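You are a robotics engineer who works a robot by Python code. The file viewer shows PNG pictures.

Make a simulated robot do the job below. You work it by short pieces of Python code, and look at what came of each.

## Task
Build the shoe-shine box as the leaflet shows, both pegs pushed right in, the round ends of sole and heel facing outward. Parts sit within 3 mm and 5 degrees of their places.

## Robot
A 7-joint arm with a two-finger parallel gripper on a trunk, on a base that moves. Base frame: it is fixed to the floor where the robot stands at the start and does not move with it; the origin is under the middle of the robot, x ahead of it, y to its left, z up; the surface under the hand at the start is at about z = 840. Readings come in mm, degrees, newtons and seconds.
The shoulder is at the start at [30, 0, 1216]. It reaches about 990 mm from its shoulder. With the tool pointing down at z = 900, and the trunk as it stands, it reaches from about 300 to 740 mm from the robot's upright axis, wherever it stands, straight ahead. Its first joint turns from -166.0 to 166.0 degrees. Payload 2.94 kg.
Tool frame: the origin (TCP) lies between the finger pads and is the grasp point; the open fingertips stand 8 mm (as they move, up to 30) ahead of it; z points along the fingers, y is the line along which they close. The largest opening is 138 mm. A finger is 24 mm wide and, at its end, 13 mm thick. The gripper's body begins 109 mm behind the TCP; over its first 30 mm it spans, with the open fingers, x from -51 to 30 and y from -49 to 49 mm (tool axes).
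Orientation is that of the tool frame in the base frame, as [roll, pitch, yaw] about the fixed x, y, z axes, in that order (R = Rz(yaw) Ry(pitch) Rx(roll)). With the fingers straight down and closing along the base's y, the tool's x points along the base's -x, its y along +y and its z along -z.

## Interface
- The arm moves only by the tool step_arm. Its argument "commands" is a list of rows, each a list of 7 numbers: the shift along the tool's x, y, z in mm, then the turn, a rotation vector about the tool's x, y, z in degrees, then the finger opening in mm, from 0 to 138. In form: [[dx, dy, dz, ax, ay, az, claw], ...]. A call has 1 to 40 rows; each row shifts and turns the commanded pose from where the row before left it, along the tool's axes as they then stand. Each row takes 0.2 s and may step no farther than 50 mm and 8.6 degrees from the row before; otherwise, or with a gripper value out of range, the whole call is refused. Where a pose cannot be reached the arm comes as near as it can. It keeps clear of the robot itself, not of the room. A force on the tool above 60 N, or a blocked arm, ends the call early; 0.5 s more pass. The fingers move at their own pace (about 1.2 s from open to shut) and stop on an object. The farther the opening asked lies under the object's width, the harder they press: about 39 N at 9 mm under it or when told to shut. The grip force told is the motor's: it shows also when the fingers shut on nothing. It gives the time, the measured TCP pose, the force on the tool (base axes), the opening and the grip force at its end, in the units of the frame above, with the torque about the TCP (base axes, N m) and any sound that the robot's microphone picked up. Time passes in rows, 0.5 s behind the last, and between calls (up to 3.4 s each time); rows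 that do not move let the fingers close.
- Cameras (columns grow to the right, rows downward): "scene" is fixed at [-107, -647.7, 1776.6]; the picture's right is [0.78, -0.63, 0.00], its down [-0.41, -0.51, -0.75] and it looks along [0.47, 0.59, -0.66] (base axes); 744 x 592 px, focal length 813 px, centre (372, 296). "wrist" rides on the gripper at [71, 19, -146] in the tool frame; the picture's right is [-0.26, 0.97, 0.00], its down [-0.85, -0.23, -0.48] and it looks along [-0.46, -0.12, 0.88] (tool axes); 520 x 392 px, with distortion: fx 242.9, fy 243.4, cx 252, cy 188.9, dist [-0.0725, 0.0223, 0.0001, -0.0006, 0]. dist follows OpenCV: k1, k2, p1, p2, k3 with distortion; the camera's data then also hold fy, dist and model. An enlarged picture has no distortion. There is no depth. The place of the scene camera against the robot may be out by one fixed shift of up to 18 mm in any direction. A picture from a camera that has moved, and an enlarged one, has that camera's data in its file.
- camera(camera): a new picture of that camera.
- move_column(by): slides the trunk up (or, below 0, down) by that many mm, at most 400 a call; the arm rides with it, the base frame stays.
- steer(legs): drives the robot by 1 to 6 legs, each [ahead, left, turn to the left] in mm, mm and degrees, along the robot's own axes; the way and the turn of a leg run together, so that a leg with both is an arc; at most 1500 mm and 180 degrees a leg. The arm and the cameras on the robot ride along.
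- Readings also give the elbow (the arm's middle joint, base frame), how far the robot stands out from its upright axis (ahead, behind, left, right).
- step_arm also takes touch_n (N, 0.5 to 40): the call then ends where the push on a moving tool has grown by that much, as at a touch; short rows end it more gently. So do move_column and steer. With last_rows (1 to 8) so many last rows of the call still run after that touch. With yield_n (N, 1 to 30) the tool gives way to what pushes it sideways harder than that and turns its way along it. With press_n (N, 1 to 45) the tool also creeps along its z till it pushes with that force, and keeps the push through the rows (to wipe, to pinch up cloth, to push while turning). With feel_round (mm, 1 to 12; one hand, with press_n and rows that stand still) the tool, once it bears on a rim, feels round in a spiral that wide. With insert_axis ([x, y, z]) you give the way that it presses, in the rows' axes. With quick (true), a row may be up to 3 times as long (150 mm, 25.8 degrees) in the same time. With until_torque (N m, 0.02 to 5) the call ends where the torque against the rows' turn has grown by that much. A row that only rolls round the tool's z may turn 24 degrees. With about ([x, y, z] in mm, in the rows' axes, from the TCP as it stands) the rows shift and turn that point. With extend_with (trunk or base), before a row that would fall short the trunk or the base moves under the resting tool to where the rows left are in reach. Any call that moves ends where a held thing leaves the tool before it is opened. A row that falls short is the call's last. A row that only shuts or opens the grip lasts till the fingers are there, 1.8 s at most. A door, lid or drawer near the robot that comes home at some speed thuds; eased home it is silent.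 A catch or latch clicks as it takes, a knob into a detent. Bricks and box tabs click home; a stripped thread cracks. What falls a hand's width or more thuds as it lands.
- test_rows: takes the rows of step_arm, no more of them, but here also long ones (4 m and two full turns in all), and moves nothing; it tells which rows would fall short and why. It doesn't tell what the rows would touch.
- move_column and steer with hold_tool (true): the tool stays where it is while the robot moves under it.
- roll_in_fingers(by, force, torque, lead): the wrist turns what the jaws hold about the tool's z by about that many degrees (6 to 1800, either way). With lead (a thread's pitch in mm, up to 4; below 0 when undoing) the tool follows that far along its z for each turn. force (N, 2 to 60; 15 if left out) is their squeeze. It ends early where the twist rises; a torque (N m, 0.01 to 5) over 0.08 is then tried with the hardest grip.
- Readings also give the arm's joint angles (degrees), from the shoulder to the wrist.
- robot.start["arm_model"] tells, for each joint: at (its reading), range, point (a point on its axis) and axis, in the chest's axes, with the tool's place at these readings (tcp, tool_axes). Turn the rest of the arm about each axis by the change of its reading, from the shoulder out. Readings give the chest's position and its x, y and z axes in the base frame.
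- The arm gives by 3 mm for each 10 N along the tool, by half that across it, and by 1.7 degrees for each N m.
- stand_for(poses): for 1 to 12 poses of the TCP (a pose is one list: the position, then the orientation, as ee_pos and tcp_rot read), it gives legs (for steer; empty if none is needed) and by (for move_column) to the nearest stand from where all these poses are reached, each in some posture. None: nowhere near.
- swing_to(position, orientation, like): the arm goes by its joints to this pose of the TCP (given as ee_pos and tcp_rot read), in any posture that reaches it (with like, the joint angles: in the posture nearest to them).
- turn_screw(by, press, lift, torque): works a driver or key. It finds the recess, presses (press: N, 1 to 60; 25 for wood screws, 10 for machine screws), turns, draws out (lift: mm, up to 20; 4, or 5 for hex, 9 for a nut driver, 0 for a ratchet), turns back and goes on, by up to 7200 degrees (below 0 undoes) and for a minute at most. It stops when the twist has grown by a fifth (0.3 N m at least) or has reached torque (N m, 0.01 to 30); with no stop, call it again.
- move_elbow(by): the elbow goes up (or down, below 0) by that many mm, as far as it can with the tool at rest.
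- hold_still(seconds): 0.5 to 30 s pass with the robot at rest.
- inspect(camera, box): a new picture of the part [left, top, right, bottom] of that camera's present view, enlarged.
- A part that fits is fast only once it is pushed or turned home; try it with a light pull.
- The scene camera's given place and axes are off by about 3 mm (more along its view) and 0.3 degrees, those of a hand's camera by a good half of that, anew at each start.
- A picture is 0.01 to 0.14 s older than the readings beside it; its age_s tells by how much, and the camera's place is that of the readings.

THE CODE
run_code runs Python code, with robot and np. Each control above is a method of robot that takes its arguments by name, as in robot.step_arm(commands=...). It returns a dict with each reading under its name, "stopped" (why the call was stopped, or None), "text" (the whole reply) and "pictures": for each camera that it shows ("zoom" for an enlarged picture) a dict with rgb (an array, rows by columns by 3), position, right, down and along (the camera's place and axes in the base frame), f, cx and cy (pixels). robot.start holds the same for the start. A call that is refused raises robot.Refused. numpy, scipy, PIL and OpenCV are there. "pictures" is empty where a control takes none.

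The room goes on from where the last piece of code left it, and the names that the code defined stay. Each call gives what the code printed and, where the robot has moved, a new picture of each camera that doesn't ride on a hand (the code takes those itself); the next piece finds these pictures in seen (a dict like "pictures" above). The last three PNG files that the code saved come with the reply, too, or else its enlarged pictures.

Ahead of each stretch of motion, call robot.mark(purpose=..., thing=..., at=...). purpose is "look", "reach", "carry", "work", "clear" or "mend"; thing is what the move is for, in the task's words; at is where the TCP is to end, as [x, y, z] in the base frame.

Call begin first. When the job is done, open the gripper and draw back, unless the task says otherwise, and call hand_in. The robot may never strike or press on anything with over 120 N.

Request:
begin()

```text
The code runs in /workdir/runs/start0.
time_s: 0.0
ee_pos: [421.0, 97.8, 1182.4]
tcp_rot: [-180.0, 0.0, -180.0]
contact_force: [0.2, 0.7, -0.7]
torque: [-0.01, 0.0, 0.01]
finger_gap: 138.2
grip_force: 0.0
joint angles: [9.3, 6.5, 25.2, 108.8, -3.0, 65.4, 17.1]
elbow: [101.4, 4.6, 1569.9]
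trunk travel left (down, up): [-436.0, 18.0]
robot x, y, heading: [1.7, 0.4, -0.2]
stands out: [472.0, 283.0, 283.0, 283.0]
chest position: [0.2, -0.5, 1214.8]
chest axes: [[1.0, 0.0, 0.0], [0.0, 1.0, 0.0], [0.0, 0.0, 1.0]]
at 0 s; pictures: scene
```

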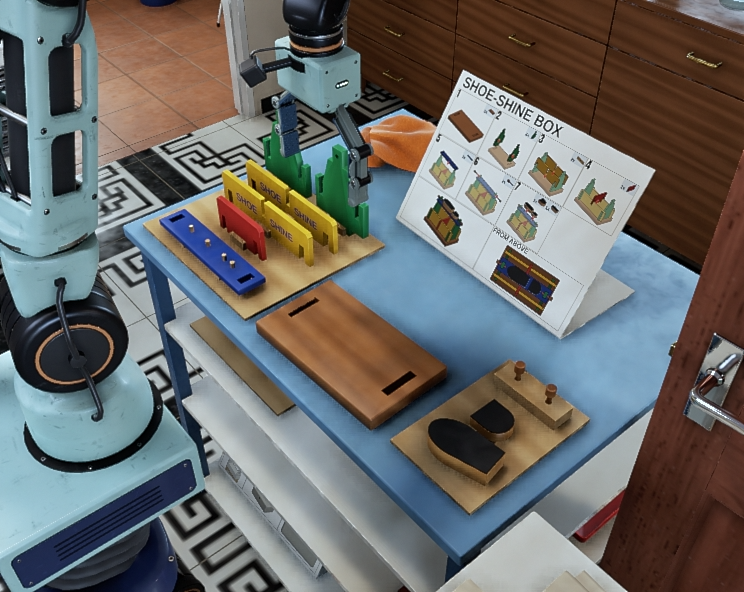

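```python
from PIL import Image
import cv2, json
print(robot.start.keys())
print(robot.start['arm_model'])
def save(p,name):
    Image.fromarray(p['rgb']).save(name)
r=robot.inspect(camera='scene',box=[390,60,670,340])
print(r['text']); z=r['pictures']['zoom']; print({k:v for k,v in z.items() if k!='rgb'}, z['rgb'].shape)
save(z,'a.png')
r=robot.inspect(camera='scene',box=[135,110,395,330]); save(r['pictures']['zoom'],'b.png')
r=robot.camera(camera='wrist'); save(r['pictures']['wrist'],'c.png'); w0=r['pictures']['wrist']
print({k:v for k,v in w0.items() if k!='rgb'})
```

```text
dict_keys(['stopped', 'text', 'time_s', 'ee_pos', 'tcp_rot', 'contact_force', 'torque', 'finger_gap', 'grip_force', 'joint angles', 'elbow', 'trunk travel left (down, up)', 'robot x, y, heading', 'stands out', 'chest position', 'chest axes', 'pictures', 'arm_model'])
{'at': [9.27, 6.46, 25.23, 108.76, -3.03, 65.42, 17.08], 'range': [[-164.0, 164.0], [-84.0, 118.0], [-147.0, 147.0], [2.0, 147.0], [-164.0, 164.0], [-115.0, 115.0], [-172.0, 172.0]], 'point': [[30.0, 0.0, -140.0], [30.0, 0.0, 0.0], [42.0, -2.0, 107.3], [102.7, 2.9, 354.2], [214.1, 35.3, 338.7], [421.0, 98.8, 239.7], [421.0, 98.8, 169.7]], 'axis': [[0.0, 0.0, -1.0], [0.1611, 0.9869, 0.0], [0.1111, -0.0181, 0.9936], [-0.2722, 0.961, 0.048], [0.8693, 0.267, -0.416], [-0.2937, 0.9559, -0.0001], [0.0, -0.0001, -1.0]], 'slides': [False, False, False, False, False, False, False], 'tcp': [421.1, 98.8, -32.3], 'tool_axes': [[-1.0, 0.0, 0.0], [0.0, 1.0, -0.0001], [0.0, -0.0001, -1.0]]}
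2.11 times; it has an f, cx and cy of its own
{'position': array([-107. , -647.7, 1776.6]), 'right': array([ 0.7801, -0.6256,  0.    ]), 'down': array([-0.4118, -0.5135, -0.7528]), 'along': array([ 0.471 ,  0.5873, -0.6582]), 'f': 1719.4, 'cx': 37.9, 'cy': 499.0, 'age_s': 0.1} (592, 744, 3)
{'position': array([ 350.2,  119.1, 1327.8]), 'right': array([0.262 , 0.9651, 0.0017]), 'down': array([ 0.8479, -0.231 ,  0.477 ]), 'along': array([ 0.4607, -0.1235, -0.8789]), 'f': 242.9, 'cx': 252.0, 'cy': 188.9, 'fy': 243.4, 'dist': array([-0.0725,  0.0223,  0.0001, -0.0006,  0.    ]), 'model': 'radial', 'age_s': 0.049}
at 0 s; pictures: a.png, b.png, c.png
```

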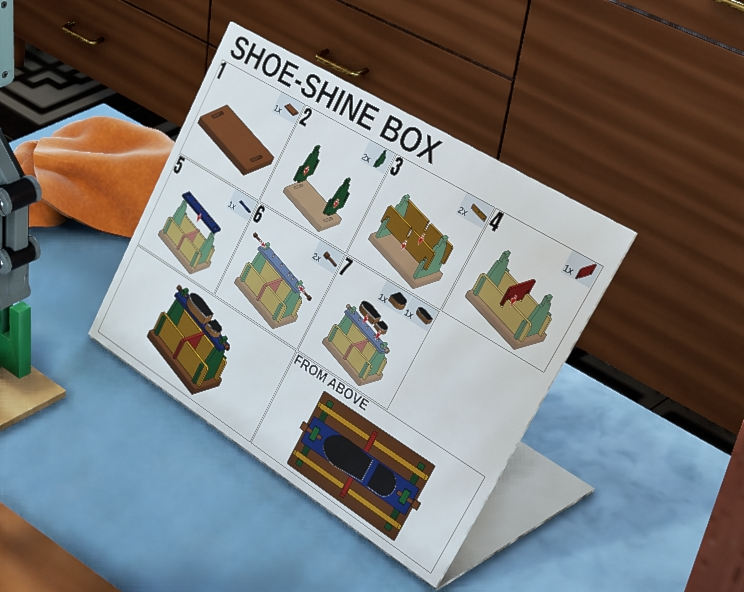

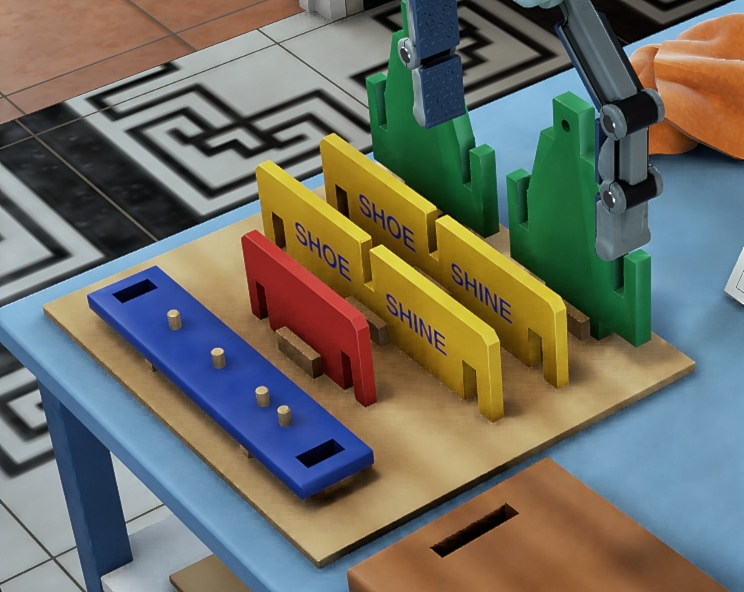

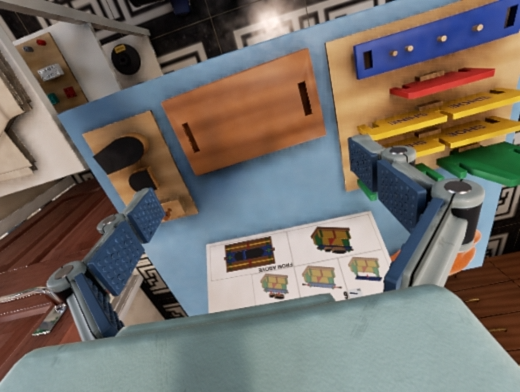

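```python
def zoom(box,name=None,cam='scene'):
    z=robot.inspect(camera=cam,box=box)['pictures']['zoom']
    if name: save(z,name)
    return z
zoom([435,85,559,184],'a.png');zoom([515,135,639,234],'b.png');zoom([415,135,539,234],'c.png')
```

```text
at 0 s; pictures: a.png, b.png, c.png
```

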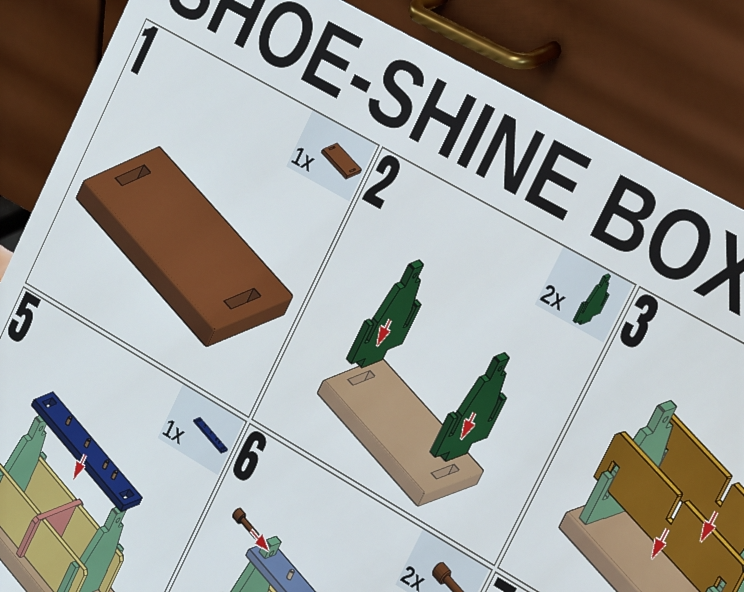

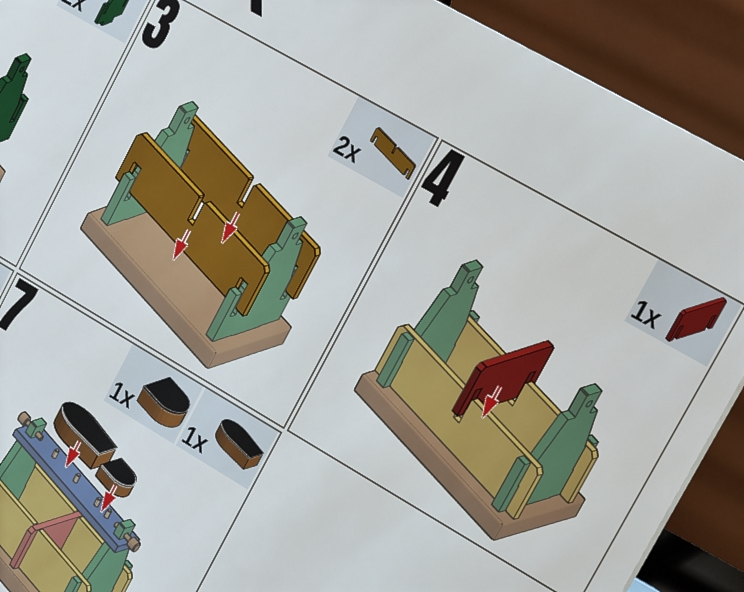

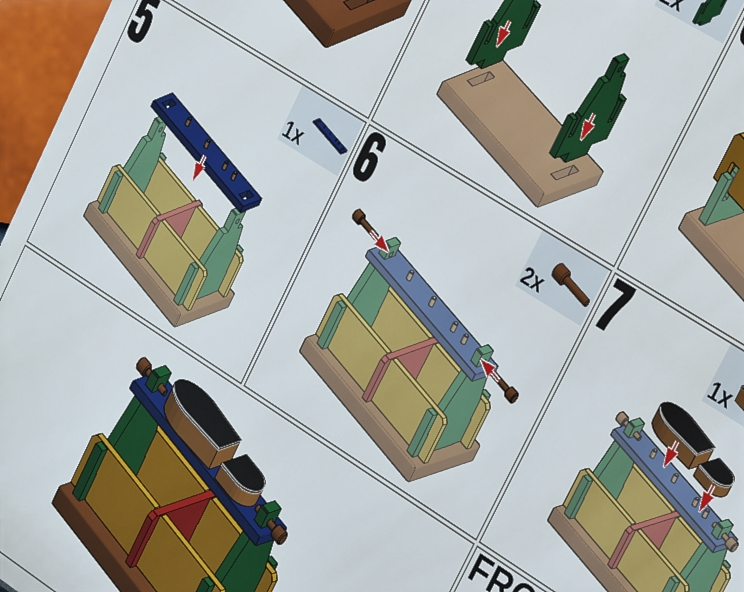

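```python
zoom([485,180,575,252],'a.png');zoom([405,180,495,252],'b.png');zoom([470,230,580,318],'c.png')
```

```text
at 0 s; pictures: a.png, b.png, c.png
```

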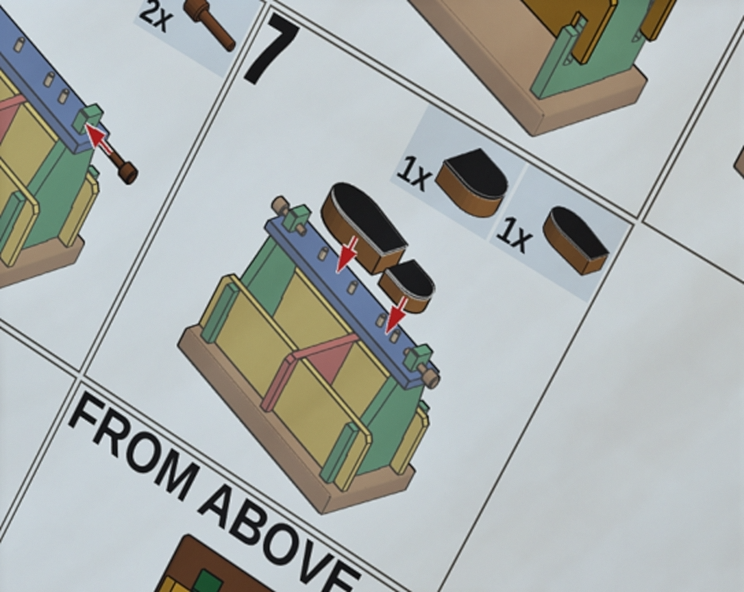

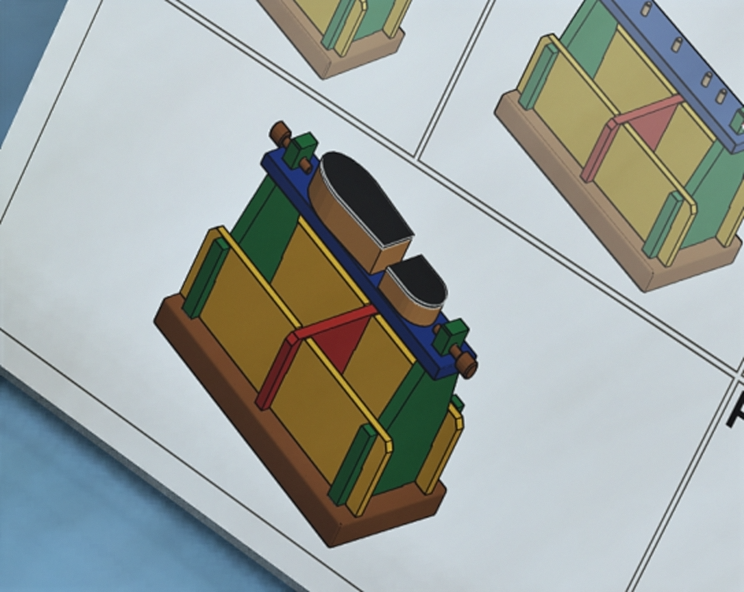

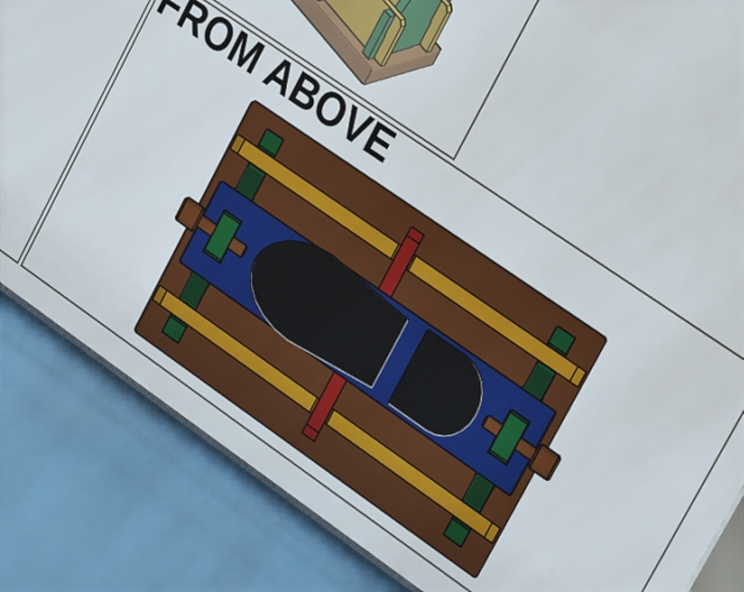

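```python
zb=zoom([250,270,455,433],'a.png');zs=zoom([410,385,534,484],'b.png');zp=zoom([480,345,604,444],'c.png')
```

```text
at 0 s; pictures: a.png, b.png, c.png
```

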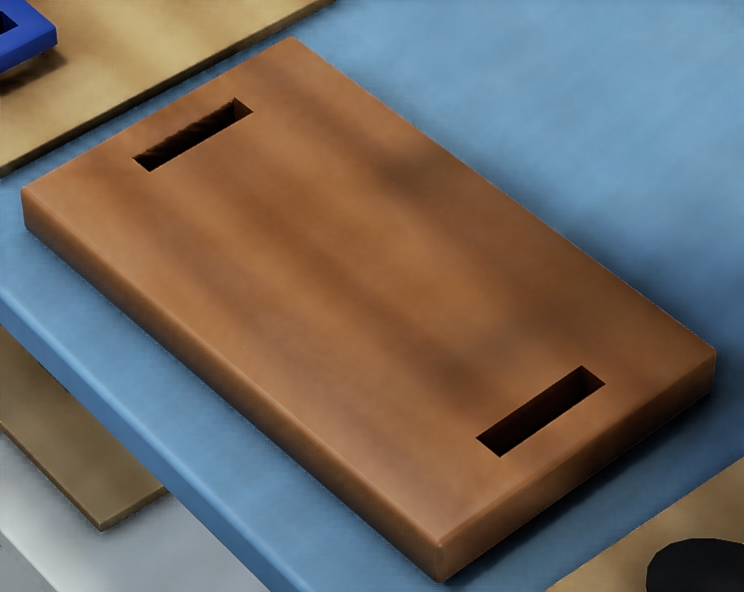

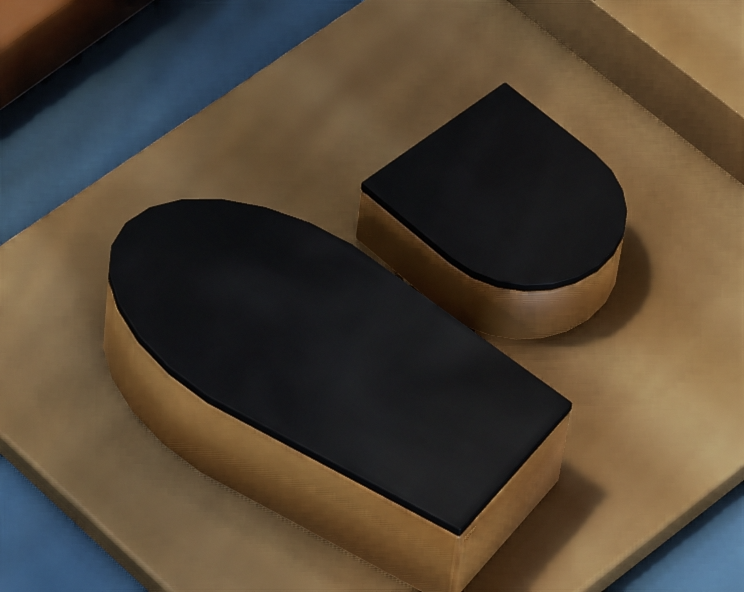

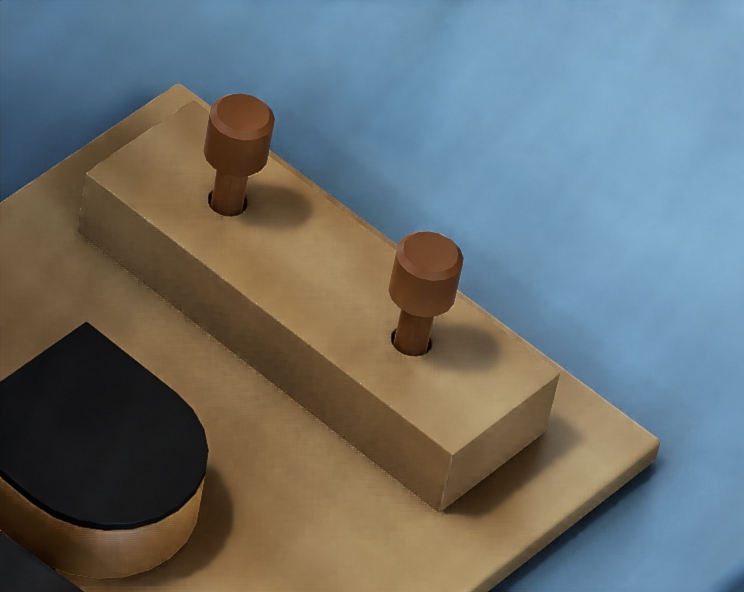

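```python
zg=zoom([255,125,395,245],'a.png');zy=zoom([212,150,352,275],'b.png');zbl=zoom([150,195,280,302],'c.png')
for z in (zg,zy,zbl): print(z['f'],z['cx'],z['cy'])
s0=robot.start['pictures']['scene']; print({k:v for k,v in s0.items() if k!='rgb'})
```

```text
4012.0 603.9 843.6
3851.6 798.2 691.5
4499.5 1240.6 558.8
{'position': array([-107. , -647.7, 1776.6]), 'right': array([ 0.7801, -0.6256,  0.    ]), 'down': array([-0.4118, -0.5135, -0.7528]), 'along': array([ 0.471 ,  0.5873, -0.6582]), 'f': 813.3, 'cx': 372.0, 'cy': 296.0, 'age_s': 0.1}
at 0 s; pictures: a.png, b.png, c.png
```

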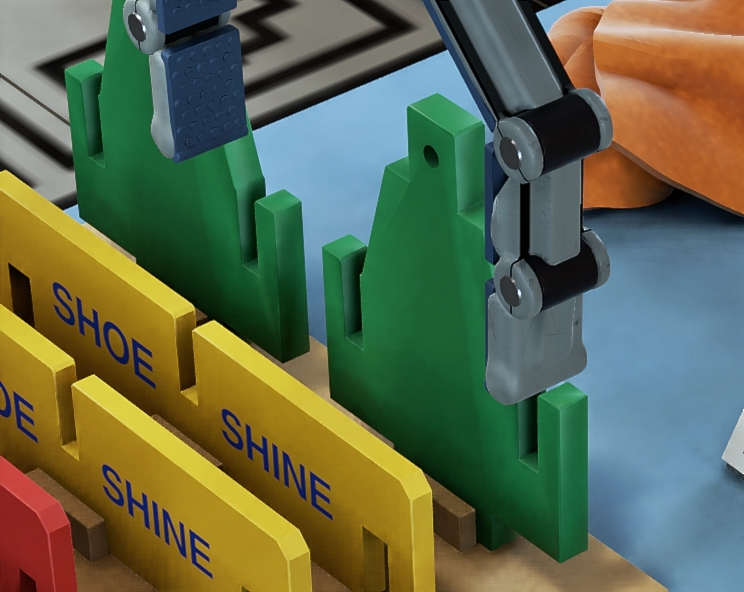

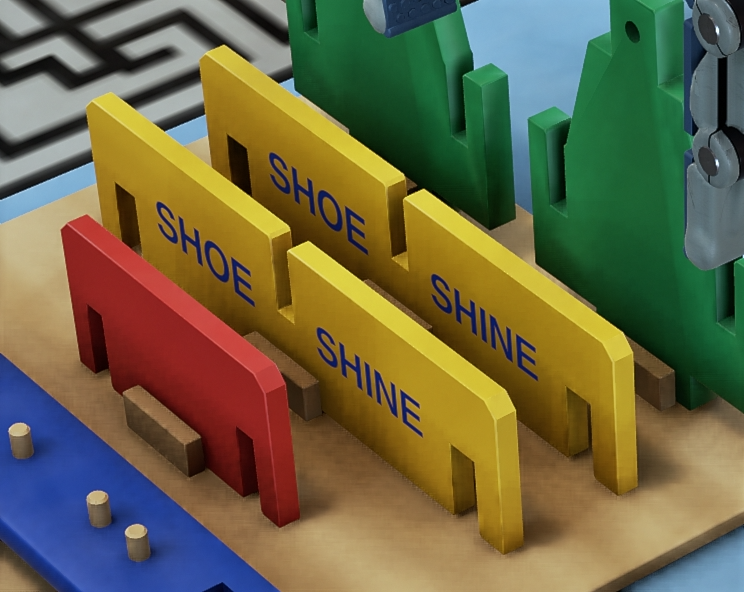

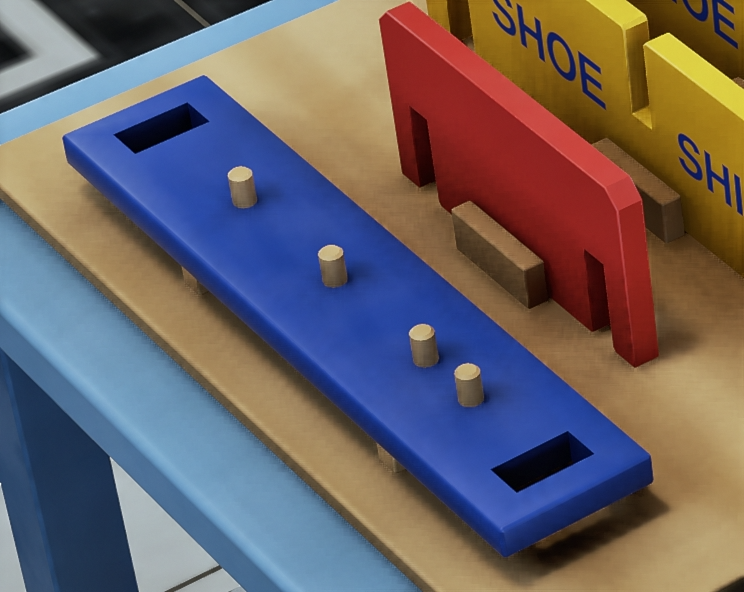

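```python
wb=zoom([150,35,340,180],'a.png','wrist');wt=zoom([330,0,520,143],'b.png','wrist');wg=zoom([340,80,520,216],'c.png','wrist')
for z in (wb,wt,wg): print({k:v for k,v in z.items() if k!='rgb'},z['rgb'].shape)
```

```text
{'position': array([ 350.2,  119.1, 1327.8]), 'right': array([0.262 , 0.9651, 0.0017]), 'down': array([ 0.8479, -0.231 ,  0.477 ]), 'along': array([ 0.4607, -0.1235, -0.8789]), 'f': 632.1, 'cx': 278.8, 'cy': 414.6, 'age_s': 0.049} (392, 520, 3)
{'position': array([ 350.2,  119.1, 1327.8]), 'right': array([0.262 , 0.9651, 0.0017]), 'down': array([ 0.8479, -0.231 ,  0.477 ]), 'along': array([ 0.4607, -0.1235, -0.8789]), 'f': 611.2, 'cx': -198.5, 'cy': 505.4, 'age_s': 0.049} (392, 520, 3)
{'position': array([ 350.2,  119.1, 1327.8]), 'right': array([0.262 , 0.9651, 0.0017]), 'down': array([ 0.8479, -0.231 ,  0.477 ]), 'along': array([ 0.4607, -0.1235, -0.8789]), 'f': 642.6, 'cx': -235.5, 'cy': 310.8, 'age_s': 0.049} (392, 520, 3)
at 0 s; pictures: a.png, b.png, c.png
```

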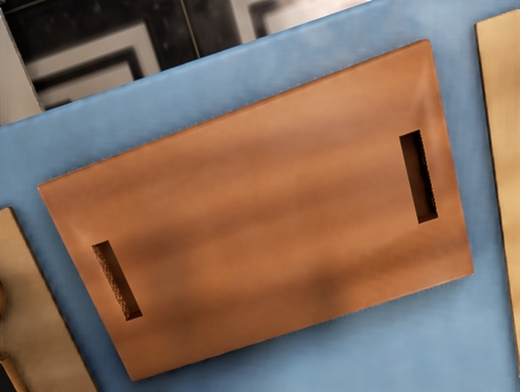

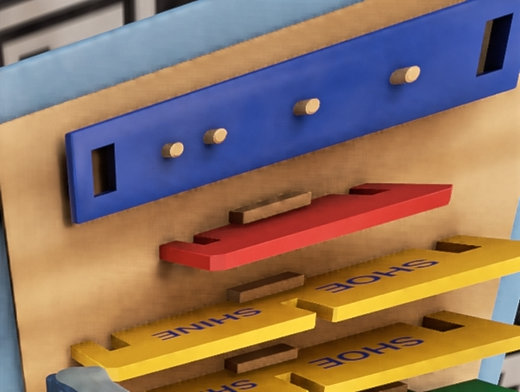

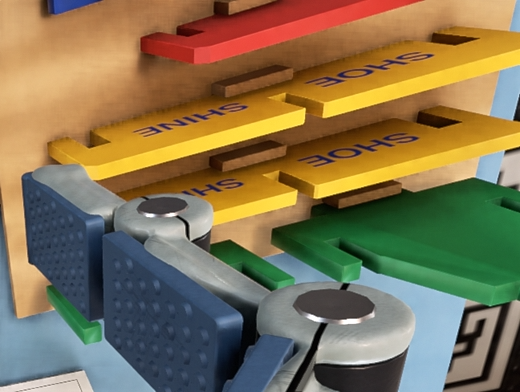

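```python
from scipy.spatial.transform import Rotation as Rot
from scipy.optimize import least_squares
np.set_printoptions(precision=2,suppress=True,linewidth=160)
def camR(p): return np.array([p['right'],p['down'],p['along']]).T
def ray(p,uv):
    u,v=uv
    if 'dist' in p:
        K=np.array([[p['f'],0,p['cx']],[0,p['fy'],p['cy']],[0,0,1]])
        x,y=cv2.undistortPoints(np.array([[[u,v]]],float),K,np.array(p['dist']))[0,0]
    else: x,y=(u-p['cx'])/p['f'],(v-p['cy'])/p['f']
    d=camR(p)@np.array([x,y,1.]); return d/np.linalg.norm(d)
SH=np.zeros(3)
def pos(p):
    P=np.array(p['position'],float)
    return P+SH if P[1]<-600 and P[2]>1700 else P
def onplane(p,uv,val,ax=2):
    d=ray(p,uv);o=pos(p); return o+d*(val-o[ax])/d[ax]
def proj(p,X):
    X=np.atleast_2d(X).astype(float); c=(X-pos(p))@np.linalg.inv(camR(p)).T
    if 'dist' in p:
        K=np.array([[p['f'],0,p['cx']],[0,p['fy'],p['cy']],[0,0,1]])
        return cv2.projectPoints(c,np.zeros(3),np.zeros(3),K,np.array(p['dist']))[0][:,0]
    return np.c_[c[:,0]/c[:,2]*p['f']+p['cx'],c[:,1]/c[:,2]*p['f']+p['cy']]
def tri(*obs):
    A=np.zeros((3,3));b=np.zeros(3)
    for p,uv in obs:
        d=ray(p,uv);M=np.eye(3)-np.outer(d,d);A+=M;b+=M@pos(p)
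    X=np.linalg.solve(A,b)
    return X,[round(float(np.linalg.norm(np.cross(X-pos(p),ray(p,uv)))),2) for p,uv in obs]
pairs=[((zb,(440,545)),(wb,(38,186))),((zb,(21,188)),(wb,(429,39))),((zb,(293,36)),(wb,(473,273))),((zb,(716,350)),(wb,(132,380))),
((zb,(133,158)),(wb,(419,130))),((zb,(235,97)),(wb,(438,218))),((zb,(253,112)),(wb,(418,224))),((zb,(150,172)),(wb,(399,136))),
((zb,(476,437)),(wb,(107,240))),((zb,(582,365)),(wb,(143,316))),((zb,(605,384)),(wb,(127,321))),((zb,(499,457)),(wb,(92,245))),
((zbl,(240,173)),(wt,(411,74))),((zbl,(331,251)),(wt,(312,106))),((zbl,(422,330)),(wt,(219,136))),((zbl,(467,370)),(wt,(176,150))),
((zbl,(491,470)),(wt,(114,143))),((zbl,(568,431)),(wt,(116,189))),((zbl,(594,453)),(wt,(94,197))),((zbl,(517,492)),(wt,(92,150))),
((zbl,(114,134)),(wt,(515,10))),((zbl,(188,102)),(wt,(502,68))),((zbl,(209,121)),(wt,(476,77))),((zbl,(135,153)),(wt,(486,21)))]
for a,b in pairs: print(*tri(a,b))
print(robot.start['text'])
```

```text
[370.82 -54.66 875.59] [2.99, 2.99]
[352.65 215.9  880.93] [5.89, 5.89]
[503.47 220.46 888.54] [3.42, 3.42]
[523.91 -46.24 879.54] [1.23, 1.23]
[401.55 200.8  882.7 ] [5.09, 5.09]
[458.96 203.14 886.78] [4.52, 4.52]
[459.17 189.32 887.16] [4.58, 4.58]
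[401.61 187.49 883.79] [4.99, 4.99]
[415.97 -22.06 879.9 ] [3.24, 3.24]
[475.41 -18.2  880.1 ] [2.6, 2.6]
[476.4  -31.55 878.92] [2.47, 2.47]
[417.24 -34.59 877.56] [2.77, 2.77]
[388.87 482.26 898.05] [8.49, 8.49]
[389.95 425.12 900.82] [7.87, 7.87]
[391.06 370.82 902.71] [7.47, 7.47]
[391.87 345.76 902.49] [7.22, 7.22]
[379.57 315.18 888.92] [6.83, 6.83]
[405.82 313.42 892.58] [6.14, 6.14]
[406.67 299.79 892.39] [6.24, 6.24]
[380.   301.42 889.2 ] [6.51, 6.51]
[374.07 548.1  882.33] [8.08, 8.08]
[401.99 546.28 884.36] [8.39, 8.39]
[402.54 532.28 884.27] [8.52, 8.52]
[374.76 533.35 882.45] [8.61, 8.61]
time_s: 0.0
ee_pos: [421.0, 97.8, 1182.4]
tcp_rot: [-180.0, 0.0, -180.0]
contact_force: [0.2, 0.7, -0.7]
torque: [-0.01, 0.0, 0.01]
finger_gap: 138.2
grip_force: 0.0
joint angles: [9.3, 6.5, 25.2, 108.8, -3.0, 65.4, 17.1]
elbow: [101.4, 4.6, 1569.9]
trunk travel left (down, up): [-436.0, 18.0]
robot x, y, heading: [1.7, 0.4, -0.2]
stands out: [472.0, 283.0, 283.0, 283.0]
chest position: [0.2, -0.5, 1214.8]
chest axes: [[1.0, 0.0, 0.0], [0.0, 1.0, 0.0], [0.0, 0.0, 1.0]]
at 0 s; pictures: none, as the robot has not moved
```

```python
def up(p,name,k=2):
    im=cv2.resize(p['rgb'],None,fx=k,fy=k,interpolation=cv2.INTER_CUBIC); Image.fromarray(im).save(name)
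ws=zoom([45,95,215,223],None,'wrist'); up(ws,'a.png')
zt=zoom([370,350,640,565],'b.png')
zh=zoom([225,30,435,215],'c.png')
```

```text
at 0 s; pictures: a.png, b.png, c.png
```

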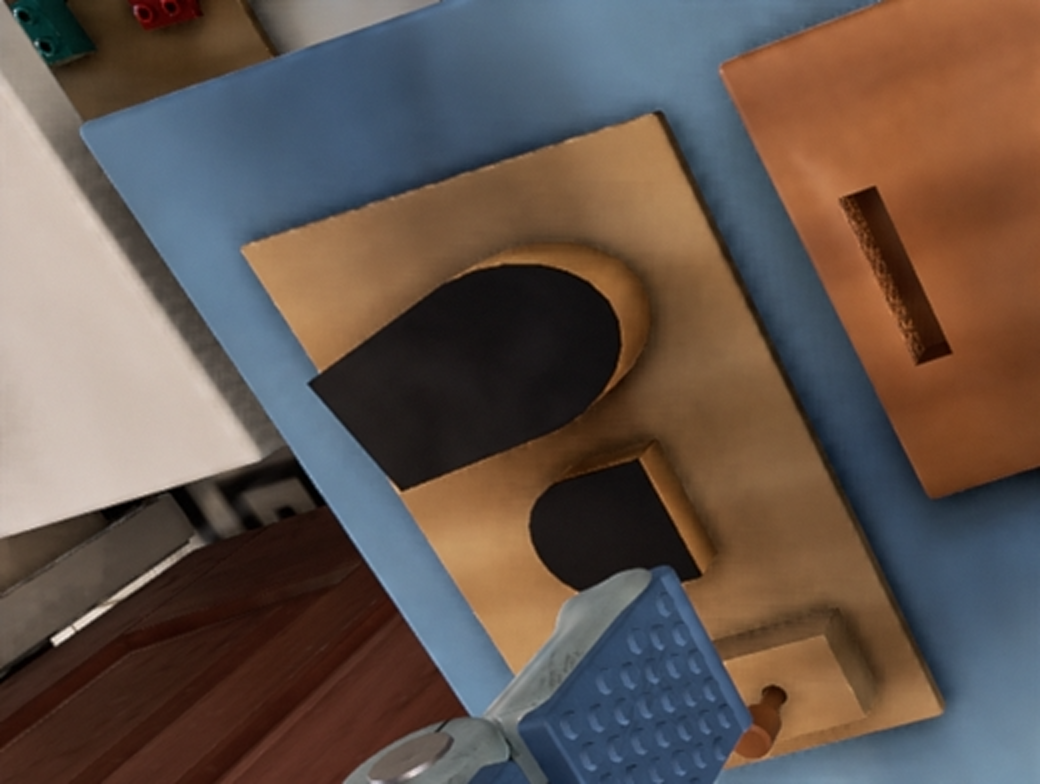

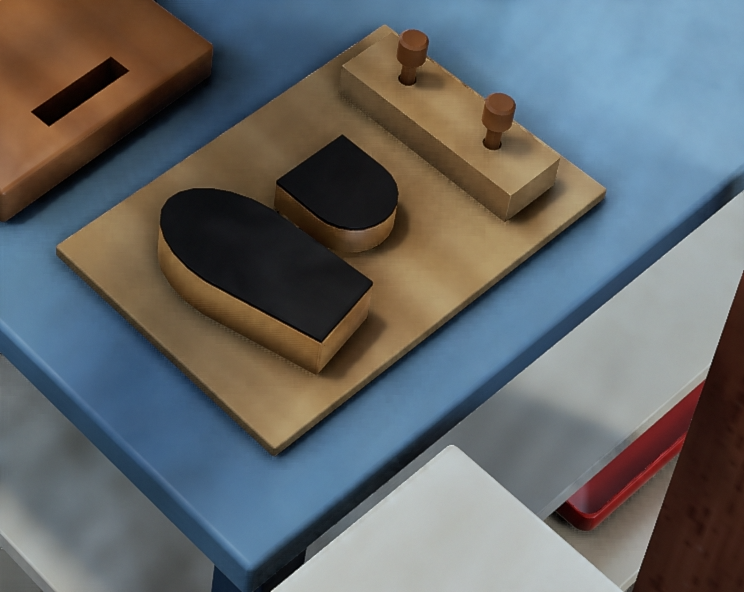

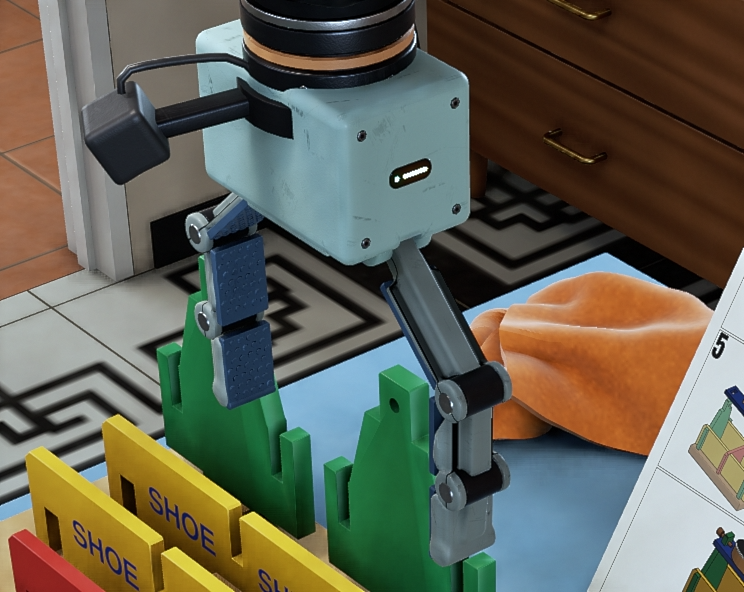

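```python
DS=np.zeros(3)  # scene rot corr (base axes, deg)
DW=np.zeros(3); PW=np.zeros(3) # wrist rot / pos corr in camera axes
def isscene(p): return p['position'][1]<-600 and p['position'][2]>1700
def camR0(p):
    M=np.array([p['right'],p['down'],p['along']],float).T; U,_,V=np.linalg.svd(M); return U@V
def camR(p):
    if isscene(p): return Rot.from_rotvec(np.radians(DS)).as_matrix()@camR0(p)
    return camR0(p)@Rot.from_rotvec(np.radians(DW)).as_matrix()
def pos(p):
    P=np.array(p['position'],float)
    return P+SH if isscene(p) else P+camR0(p)@PW
h=lambda u,v:((u-.5)/2,(v-.5)/2)
groups={'base':pairs[:12],'pin':pairs[12:16],'blue':pairs[16:24],
 'table':[((zt,(247,570)),(ws,h(82,127)))],
 'tray':[((zt,(56,247)),(ws,h(655,112))),((zt,(276,449)),(ws,h(242,248))),((zt,(386,25)),(ws,h(939,714)))],
 'sole':[((zs,(460,531)),(ws,h(307,384))),((zs,(571,404)),(ws,h(400,491))),((zs,(362,186)),(ws,h(637,461))),((zs,(505,83)),(ws,h(700,577)))]}
keys=list(groups)
def res(x,show=False):
    global SH,DS,DW,PW
    SH=x[:3];DS=x[3:6];DW=x[6:9];PW=x[9:12]
    r=list(SH/10)+list(DS/0.2)+list(DW/0.12)+list(PW/1.2)
    for k,zz in zip(keys,x[12:]):
        for a,b in groups[k]:
            A=onplane(*a,zz);B=onplane(*b,zz); r+=list((A-B)[:2]/0.8)
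            if show: print(k,A,A-B)
    r.append((x[12+keys.index('table')]-840)/4)
    for uv,X in (((176,162),(409,166.9,1174.4)),((247,134),(433,166.9,1174.4))):
        e=(proj(zg,X)[0]-uv)/3.7; r+=list(e/1.5)
        if show: print(e)
    return np.array(r)
o=least_squares(res,np.r_[np.zeros(12),865,885,875,840,845,875]); res(o.x,True); print(o.x,o.cost)
```

```text
base [374.67 -60.61 867.22] [ 0.4  -1.86  0.  ]
base [358.22 215.24 867.22] [ 0.16 -0.09  0.  ]
base [514.69 223.59 867.22] [ 0.22 -0.51 -0.  ]
base [530.62 -50.9  867.22] [ 0.73 -0.16  0.  ]
base [408.05 200.42 867.22] [-0.09 -0.56  0.  ]
base [467.98 205.4  867.22] [-0.29  0.51 -0.  ]
base [468.29 191.82 867.22] [-0.38  1.29  0.  ]
base [408.72 188.   867.22] [0.44 0.52 0.  ]
base [421.54 -25.66 867.22] [0.43 1.44 0.  ]
base [481.33 -22.28 867.22] [-0.33  0.53  0.  ]
base [481.66 -36.4  867.22] [-0.54 -0.34  0.  ]
base [421.91 -39.82 867.22] [ 0.32 -0.92  0.  ]
pin [394.89 483.82 886.42] [-0.39  0.5   0.  ]
pin [396.69 428.52 886.42] [-0.25  0.22  0.  ]
pin [398.16 375.1  886.42] [-0.38  0.58  0.  ]
pin [398.62 349.12 886.42] [-0.75  0.18  0.  ]
blue [385.68 316.73 874.03] [-0.66 -0.31 -0.  ]
blue [414.13 317.84 874.03] [0.58 0.2  0.  ]
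blue [414.63 303.83 874.03] [0.06 0.41 0.  ]
blue [386.34 302.86 874.03] [-0.28 -0.42  0.  ]
blue [379.91 545.74 874.03] [ 1.05 -0.9   0.  ]
blue [408.25 546.55 874.03] [ 0.44 -0.18  0.  ]
blue [408.37 532.37 874.03] [-0.27 -0.12  0.  ]
blue [380.18 531.69 874.03] [0.11 0.25 0.  ]
table [ 336.77 -285.22  838.54] [-0.46  0.14  0.  ]
tray [382.98 -93.21 848.56] [ 0.33 -0.34  0.  ]
tray [ 386.74 -251.42  848.56] [ 0.14 -1.18  0.  ]
tray [630.95 -88.49 848.56] [0.56 1.39 0.  ]
sole [ 432.55 -232.62  874.08] [1.05 4.45 0.  ]
sole [ 477.01 -223.5   874.08] [1.39 4.84 0.  ]
sole [ 484.92 -147.42  874.08] [-2.26 -5.48  0.  ]
sole [ 534.44 -145.78  874.08] [-1.09 -4.55  0.  ]
[0.52 1.37]
[0.71 1.13]
[ 10.02   0.89 -15.75  -0.07   0.02  -0.14  -0.01   0.14   0.05  -1.07  -0.27   1.04 867.22 886.42 874.03 838.54 848.56 874.08] 101.5254727330016
at 0 s; pictures: none, as the robot has not moved
```

```python
groups['heel']=groups['sole'][2:];groups['sole']=groups['sole'][:2];keys=list(groups)
o=least_squares(res,np.r_[np.zeros(12),865,885,875,840,845,875,870],loss='soft_l1'); res(o.x,True); print(o.x,o.cost)
zg1=zoom([300,135,390,245],'a.png'); zg2=zoom([245,100,325,205],'b.png')
```

```text
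base [374.25 -62.33 864.72] [ 0.73 -1.42  0.  ]
base [357.44 214.91 864.72] [ 0.27 -0.29  0.  ]
base [514.56 222.96 864.72] [ 0.1  -0.99  0.  ]
base [530.89 -52.79 864.72] [ 0.62 -0.05  0.  ]
base [407.5  199.91 864.72] [-0.05 -0.83  0.  ]
base [467.68 204.79 864.72] [-0.35  0.14  0.  ]
base [468.01 191.16 864.72] [-0.43  0.93  0.  ]
base [408.19 187.44 864.72] [0.49 0.27 0.  ]
base [421.31 -27.27 864.72] [0.6  1.69 0.  ]
base [481.36 -23.96 864.72] [-0.33  0.65  0.  ]
base [481.72 -38.14 864.72] [-0.54 -0.19  0.  ]
base [421.7  -41.5  864.72] [ 0.49 -0.64  0.  ]
pin [394.25 485.02 883.63] [-0.36  0.5  -0.  ]
pin [396.12 429.49 883.63] [-0.18  0.15  0.  ]
pin [397.66 375.84 883.63] [-0.26  0.48  0.  ]
pin [398.15 349.74 883.63] [-0.62  0.08  0.  ]
blue [385.14 317.19 871.19] [-0.5  -0.39  0.  ]
blue [413.72 318.24 871.19] [0.7  0.08 0.  ]
blue [414.23 304.17 871.19] [0.18 0.3  0.  ]
blue [385.81 303.26 871.19] [-0.12 -0.49 -0.  ]
blue [379.09 547.17 871.19] [ 1.03 -0.79  0.  ]
blue [407.55 547.91 871.19] [ 0.4 -0.1  0. ]
blue [407.69 533.68 871.19] [-0.3  -0.07  0.  ]
blue [379.38 533.08 871.19] [0.09 0.34 0.  ]
table [ 335.65 -288.79  837.26] [-0.5  0.1  0. ]
tray [382.27 -95.51 846.54] [ 0.37 -0.38  0.  ]
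tray [ 386.22 -254.53  846.54] [ 0.3  -0.55  0.  ]
tray [631.15 -91.07 846.54] [0.06 0.86 0.  ]
sole [ 429.92 -237.47  876.18] [-0.58 -0.03  0.  ]
sole [ 474.35 -228.38  876.18] [-0.2   0.25  0.  ]
heel [ 487.79 -147.45  867.55] [-0.81 -0.29  0.  ]
heel [ 537.75 -145.85  867.55] [-0.    0.54  0.  ]
[0.14 0.76]
[0.23 0.52]
[  9.04  -3.4  -10.65  -0.15   0.16  -0.12   0.04  -0.04  -0.04  -0.44  -0.21   0.28 864.72 883.63 871.19 837.26 846.54 876.18 867.55] 13.8821134849615
at 0 s; pictures: a.png, b.png
```

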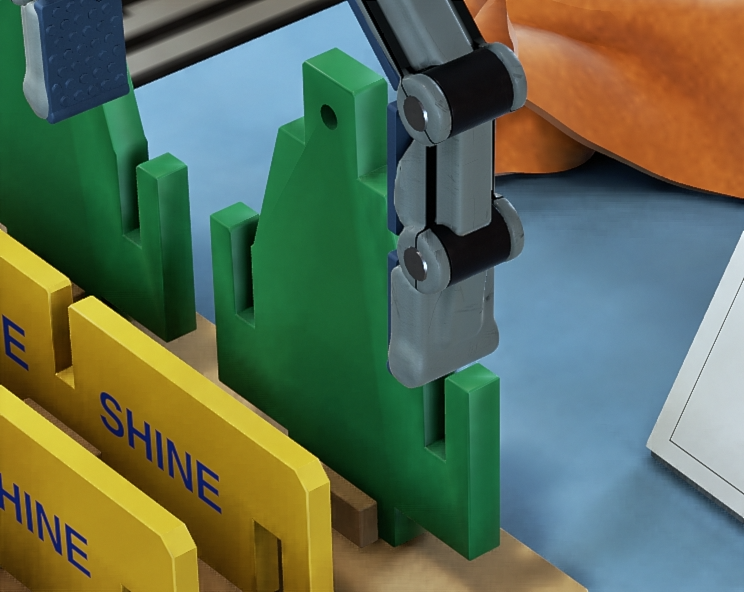

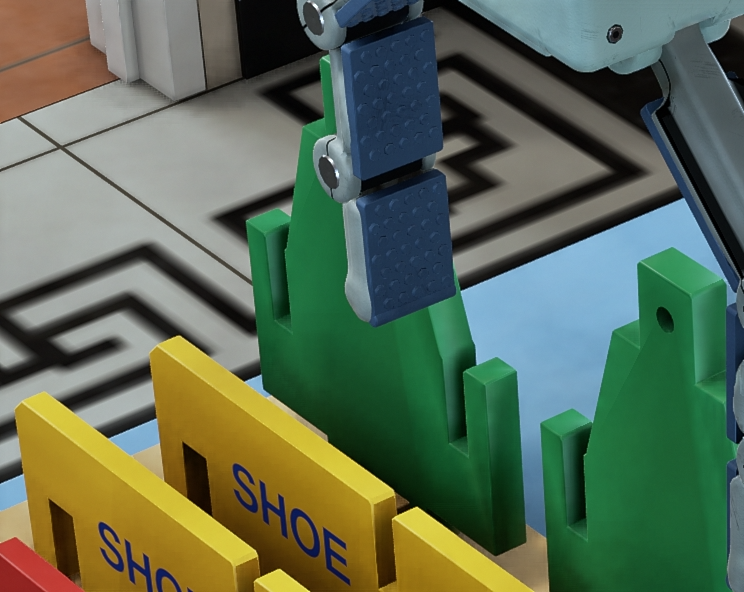

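```python
def Rz(a): return Rot.from_euler('z',a,degrees=True).as_matrix()
def onvert(p,uv,P0,n):
    d=ray(p,uv);o=pos(p); return o+d*np.dot(P0-o,n)/np.dot(d,n)
RT=Rz(1.58); ZT=845
def T(X): return RT.T@X
print('base bottom', [onvert(zb,uv,onplane(zb,(440,545),864.7),Rz(3.4)[:,0]) for uv in [(440,583),(25,228)]])
print('red bottom', [T(onplane(zbl,uv,ZT)) for uv in [(633,367),(658,356),(420,187),(593,332)]])
print('y1 bottom', [T(onplane(zy,uv,ZT)) for uv in [(504,555),(523,546),(457,516)]])
print('y2 bottom', [T(onplane(zy,uv,ZT)) for uv in [(618,496),(638,487),(571,457)]])
print('g1 bottom', [T(onplane(zg1,uv,ZT)) for uv in [(394,547),(413,538)]])
print('tri red', [ (T(tri(a,b)[0]),tri(a,b)[1]) for a,b in [((zbl,(607,184)),(wt,(210,257))),((zbl,(629,175)),(wt,(210,271))),((zbl,(386,11)),(wt,(449,188))),((zbl,(410,2)),(wt,(447,205)))]])
print('tri y1', [ (T(tri(a,b)[0]),tri(a,b)[1]) for a,b in [((zy,(288,249)),(wg,(305,110))),((zy,(308,241)),(wg,(304,124))),((zy,(271,236)),(wg,(324,104))),((zy,(290,228)),(wg,(322,118)))]])
print('tri y2', [ (T(tri(a,b)[0]),tri(a,b)[1]) for a,b in [((zy,(403,198)),(wg,(298,190))),((zy,(423,189)),(wg,(297,203))),((zy,(386,184)),(wg,(317,185))),((zy,(405,176)),(wg,(314,198)))]])
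print('tri g2', [ (T(tri(a,b)[0]),tri(a,b)[1]) for a,b in [((zg2,(485,385)),(wg,(346,266))),((zg2,(517,371)),(wg,(343,283))),((zg2,(496,556)),(wg,(272,229)))]])
```

```text
base bottom [array([374.25, -62.28, 841.32]), array([357.69, 216.53, 838.59])]
red bottom [array([472.51, 348.08, 845.  ]), array([481.98, 347.51, 845.  ]), array([473.01, 476.2 , 845.  ]), array([472.96, 371.72, 845.  ])]
y1 bottom [array([527.82, 279.1 , 845.  ]), array([536.53, 278.72, 845.  ]), array([528.36, 309.46, 845.  ])]
y2 bottom [array([582.7, 279.2, 845. ]), array([592.02, 278.56, 845.  ]), array([583.94, 310.12, 845.  ])]
g1 bottom [array([637.94, 303.36, 845.  ]), array([646.24, 303.07, 845.  ])]
tri red [(array([465.41, 335.16, 929.69]), [1.96, 1.96]), (array([474.06, 335.83, 928.7 ]), [1.99, 1.99]), (array([471.03, 476.84, 917.77]), [0.42, 0.42]), (array([481.52, 479.44, 915.42]), [0.28, 0.28])]
tri y1 [(array([527.17, 408.58, 916.38]), [0.41, 0.41]), (array([536.81, 409.5 , 915.26]), [0.24, 0.24]), (array([526.27, 418.65, 917.49]), [0.35, 0.35]), (array([535.03, 418.44, 917.42]), [0.38, 0.38])]
tri y2 [(array([581.92, 409.74, 915.18]), [0.09, 0.09]), (array([591.63, 410.03, 914.95]), [0.05, 0.05]), (array([581.36, 420.41, 916.46]), [0.09, 0.09]), (array([589.51, 418.59, 917.63]), [0.07, 0.07])]
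tri g2 [(array([639.94, 434.8 , 930.16]), [0.15, 0.15]), (array([652.66, 433.8 , 930.91]), [0.13, 0.13]), (array([636.99, 430.27, 864.73]), [0.33, 0.33])]
at 0 s; pictures: none, as the robot has not moved
```

```python
def V(p,uv,u): return T(onvert(p,uv,RT@np.array([u,0,0]),RT[:,0]))
print('green1 front u=637.5')
for n,uv in dict(topL=(303,62),topR=(353,95),shR=(357,178),shL=(279,127),hole=(329,116),postLtopL=(210,214),postLtopR=(231,227),notchLbot=(235,313),notchLbotR=(255,327),slopeL=(251,247),botL=(219,382),postRtopL=(445,379),postRtopR=(469,393),notchRbotR=(445,461),notchRbotL=(424,447),botR=(470,561),tenR=(394,547),tenRtop=(394,508)).items(): print(n,V(zg1,uv,637.5))
print('thick',T(onplane(zg1,(336,48),V(zg1,(303,62),637.5)[2])),T(onplane(zg1,(499,377),V(zg1,(469,393),637.5)[2])),T(onplane(zg1,(499,545),V(zg1,(470,561),637.5)[2])))
print('green2')
for n,uv in dict(topL=(320,57),shL=(303,125),postLtopL=(246,219),postLtopR=(266,234),botL=(264,389),postRtopL=(464,371),postRtopR=(485,385),botR=(496,556),notchRbotR=(468,456)).items(): print(n,V(zg2,uv,637.5))
print('y1')
for n,uv in dict(topL=(92,100),chL=(86,108),slotL=(271,236),slotR=(288,249),slotBL=(277,310),slotBR=(294,323),topR=(486,399),chR=(497,420),botR=(504,555),nRtl=(450,444),nRtr=(475,463),nRbl=(455,514),nLtl=(115,181),nLtr=(135,197)).items(): print(n,V(zy,uv,527.3))
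print('y2')
for n,uv in dict(topL=(205,52),chL=(200,60),slotL=(386,184),slotR=(403,198),slotBL=(392,258),slotBR=(409,270),topR=(603,341),chR=(615,362),botR=(618,496),nRtl=(567,386),nRtr=(591,404),nLtl=(227,133),nLtr=(247,149)).items(): print(n,V(zy,uv,582.3))
print('red')
for n,uv in dict(topL=(386,11),chL=(379,19),topR=(607,186),chR=(619,210),botR=(633,367),nRtl=(583,248),nRtr=(604,266),nRbl=(591,330),nLtl=(410,104),nLtr=(427,120),botL=(402,171)).items(): print(n,V(zbl,uv,472.3))
print('blue')
for uv in [(63,136),(204,74),(652,456),(503,529)]: print(T(onplane(zbl,uv,871.2)))
u=T(onplane(zbl,(503,529),871.2))[0]; print(V(zbl,(506,558),u),V(zbl,(68,163),u))
for uv in [(240,173),(331,251),(422,330),(467,370)]: print(T(onplane(zbl,uv,883.6)))
for a,b in pairs[16:]: print(T(onplane(*a,871.2)))
```

```text
green1 front u=637.5
topL [ 637.5   344.45 1019.49]
topR [ 637.5   318.46 1019.14]
shR [637.5  317.63 988.19]
shL [637.5  358.98 988.06]
hole [ 637.5   331.53 1005.17]
postLtopL [637.5  400.93 933.32]
postLtopR [637.5  388.99 933.92]
notchLbot [637.5  389.25 898.23]
notchLbotR [637.5  377.85 898.26]
slopeL [637.5  377.93 931.28]
botL [637.5  401.11 862.55]
postRtopL [637.5  273.57 931.84]
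postRtopR [637.5  261.23 932.85]
notchRbotR [637.5  274.18 898.17]
notchRbotL [637.5  285.25 897.84]
botR [637.5  261.55 863.42]
tenR [637.5  302.8  845.54]
tenRtop [637.5  302.28 862.65]
thick [ 651.16  344.31 1019.49] [650.87 261.78 932.85] [650.75 262.   863.42]
green2
topL [ 637.5   514.73 1020.04]
shL [637.5  528.9  988.65]
postLtopL [637.5  571.3  933.44]
postLtopR [637.5  559.12 932.9 ]
botL [637.5  570.83 863.59]
postRtopL [637.5  443.29 932.48]
postRtopR [637.5  431.54 932.66]
botR [637.5  431.54 863.68]
notchRbotR [637.5  444.34 898.11]
y1
topL [527.3  548.09 915.43]
chL [527.3  554.08 908.69]
slotL [527.3  421.03 915.77]
slotR [527.3  409.58 915.76]
slotBL [527.3  422.63 879.91]
slotBR [527.3  410.99 880.06]
topR [527.3  283.27 916.31]
chR [527.3  277.14 910.24]
botR [527.3  278.35 845.74]
nRtl [527.3  308.91 880.5 ]
nRtr [527.3  293.27 880.76]
nRbl [527.3  309.13 846.73]
nLtl [527.3  538.44 881.24]
nLtr [527.3  523.61 881.03]
y2
topL [582.3  548.53 915.53]
chL [582.3  553.34 909.41]
slotL [582.3  421.7  915.41]
slotR [582.3  410.47 914.61]
slotBL [582.3  421.92 880.05]
slotBR [582.3 410.4 880.4]
topR [582.3  284.08 915.88]
chR [582.3  277.19 910.07]
botR [582.3  278.66 845.53]
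nRtl [582.3  308.17 881.28]
nRtr [582.3  293.34 881.22]
nLtl [582.3  538.49 881.12]
nLtr [582.3  523.9  880.53]
red
topL [472.3  480.08 915.68]
chL [472.3  485.86 909.46]
topR [472.3  350.85 916.7 ]
chR [472.3  345.21 910.48]
botR [472.3  347.72 845.34]
nRtl [472.3  370.42 880.75]
nRtr [472.3  358.53 880.4 ]
nRbl [472.3  371.71 846.19]
nLtl [472.3  473.08 881.74]
nLtr [472.3  462.82 880.77]
botL [472.3  486.07 846.57]
blue
[380.38 546.64 871.2 ]
[435.12 547.25 871.2 ]
[435.27 279.79 871.2 ]
[381.18 280.76 871.2 ]
[381.18 281.51 858.98] [381.18 549.21 858.13]
[407.49 474.01 883.6 ]
[407.84 418.44 883.6 ]
[407.89 364.77 883.6 ]
[407.66 338.67 883.6 ]
[393.73 306.44 871.2 ]
[422.33 306.7  871.2 ]
[422.46 292.62 871.2 ]
[394.02 292.5  871.2 ]
[394.03 536.5  871.2 ]
[422.5  536.45 871.2 ]
[422.25 522.22 871.2 ]
[393.93 522.4  871.2 ]
at 0 s; pictures: none, as the robot has not moved
```

```python
for n,uv in dict(tabL=(124,226),tabR=(459,557),tabFar=(403,110),leafL=(397,218),leafR=(561,338),leafBack=(634,291)).items(): print(n,onplane(s0,uv,839))
A=onplane(s0,(397,218),839);B=onplane(s0,(561,338),839);n=(A-B)/np.linalg.norm(A-B)
print('leaf top',onvert(s0,(464,69),A,n),onvert(s0,(655,169),B,n))
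def Rdown(a): return Rz(a)@np.diag([-1.,1,-1])
def rpy(R): return list(Rot.from_matrix(R).as_euler('xyz',degrees=True))
G1=RT@np.array([644,331.3,1005]);G2=RT@np.array([644,501.4,1005]);print(G1,G2)
poses=[list(G1)+rpy(Rdown(91.6)),list(G2)+rpy(Rdown(91.6)),list(G2+[0,0,110])+rpy(Rdown(91.6)),[451,-33,1005]+rpy(Rdown(3.4)),[438,196,1005]+rpy(Rdown(3.4)),[396,425,880]+rpy(Rdown(91.6)),[392,80,930]+rpy(Rdown(93.4))]
print(robot.stand_for(poses=[[float(v) for v in p] for p in poses])['text'])
print(proj(s0,[(0,480,0),(200,400,0),(-200,400,0),(280,200,0)]),proj(w0,[(0,480,0),(200,400,0),(-200,400,0),(280,200,0)]))
up(w0,'a.png'); zoom([0,250,400,592],'b.png')
```

```text
tabL [319.67 623.83 839.  ]
tabR [ 334.27 -288.96  839.  ]
tabFar [1028.88  633.58  839.  ]
leafL [742.54 316.06 839.  ]
leafR [ 736.35 -105.15  839.  ]
leafBack [ 923.93 -106.64  839.  ]
leaf top [ 892.1   313.86 1102.81] [ 883.57 -107.31 1103.58]
[ 634.62  348.93 1005.  ] [ 629.93  518.97 1005.  ]
legs: [[0.0, 375.0, 0.0]]
by: 0.0
[[ 97.68 600.74]
 [191.58 575.53]
 [ 25.88 683.73]
 [266.69 618.33]] [[ 312.95  -53.32]
 [ 302.69    7.37]
 [ 284.61 -114.24]
 [ 264.36   39.13]]
at 0 s; pictures: scene, a.png, b.png
```

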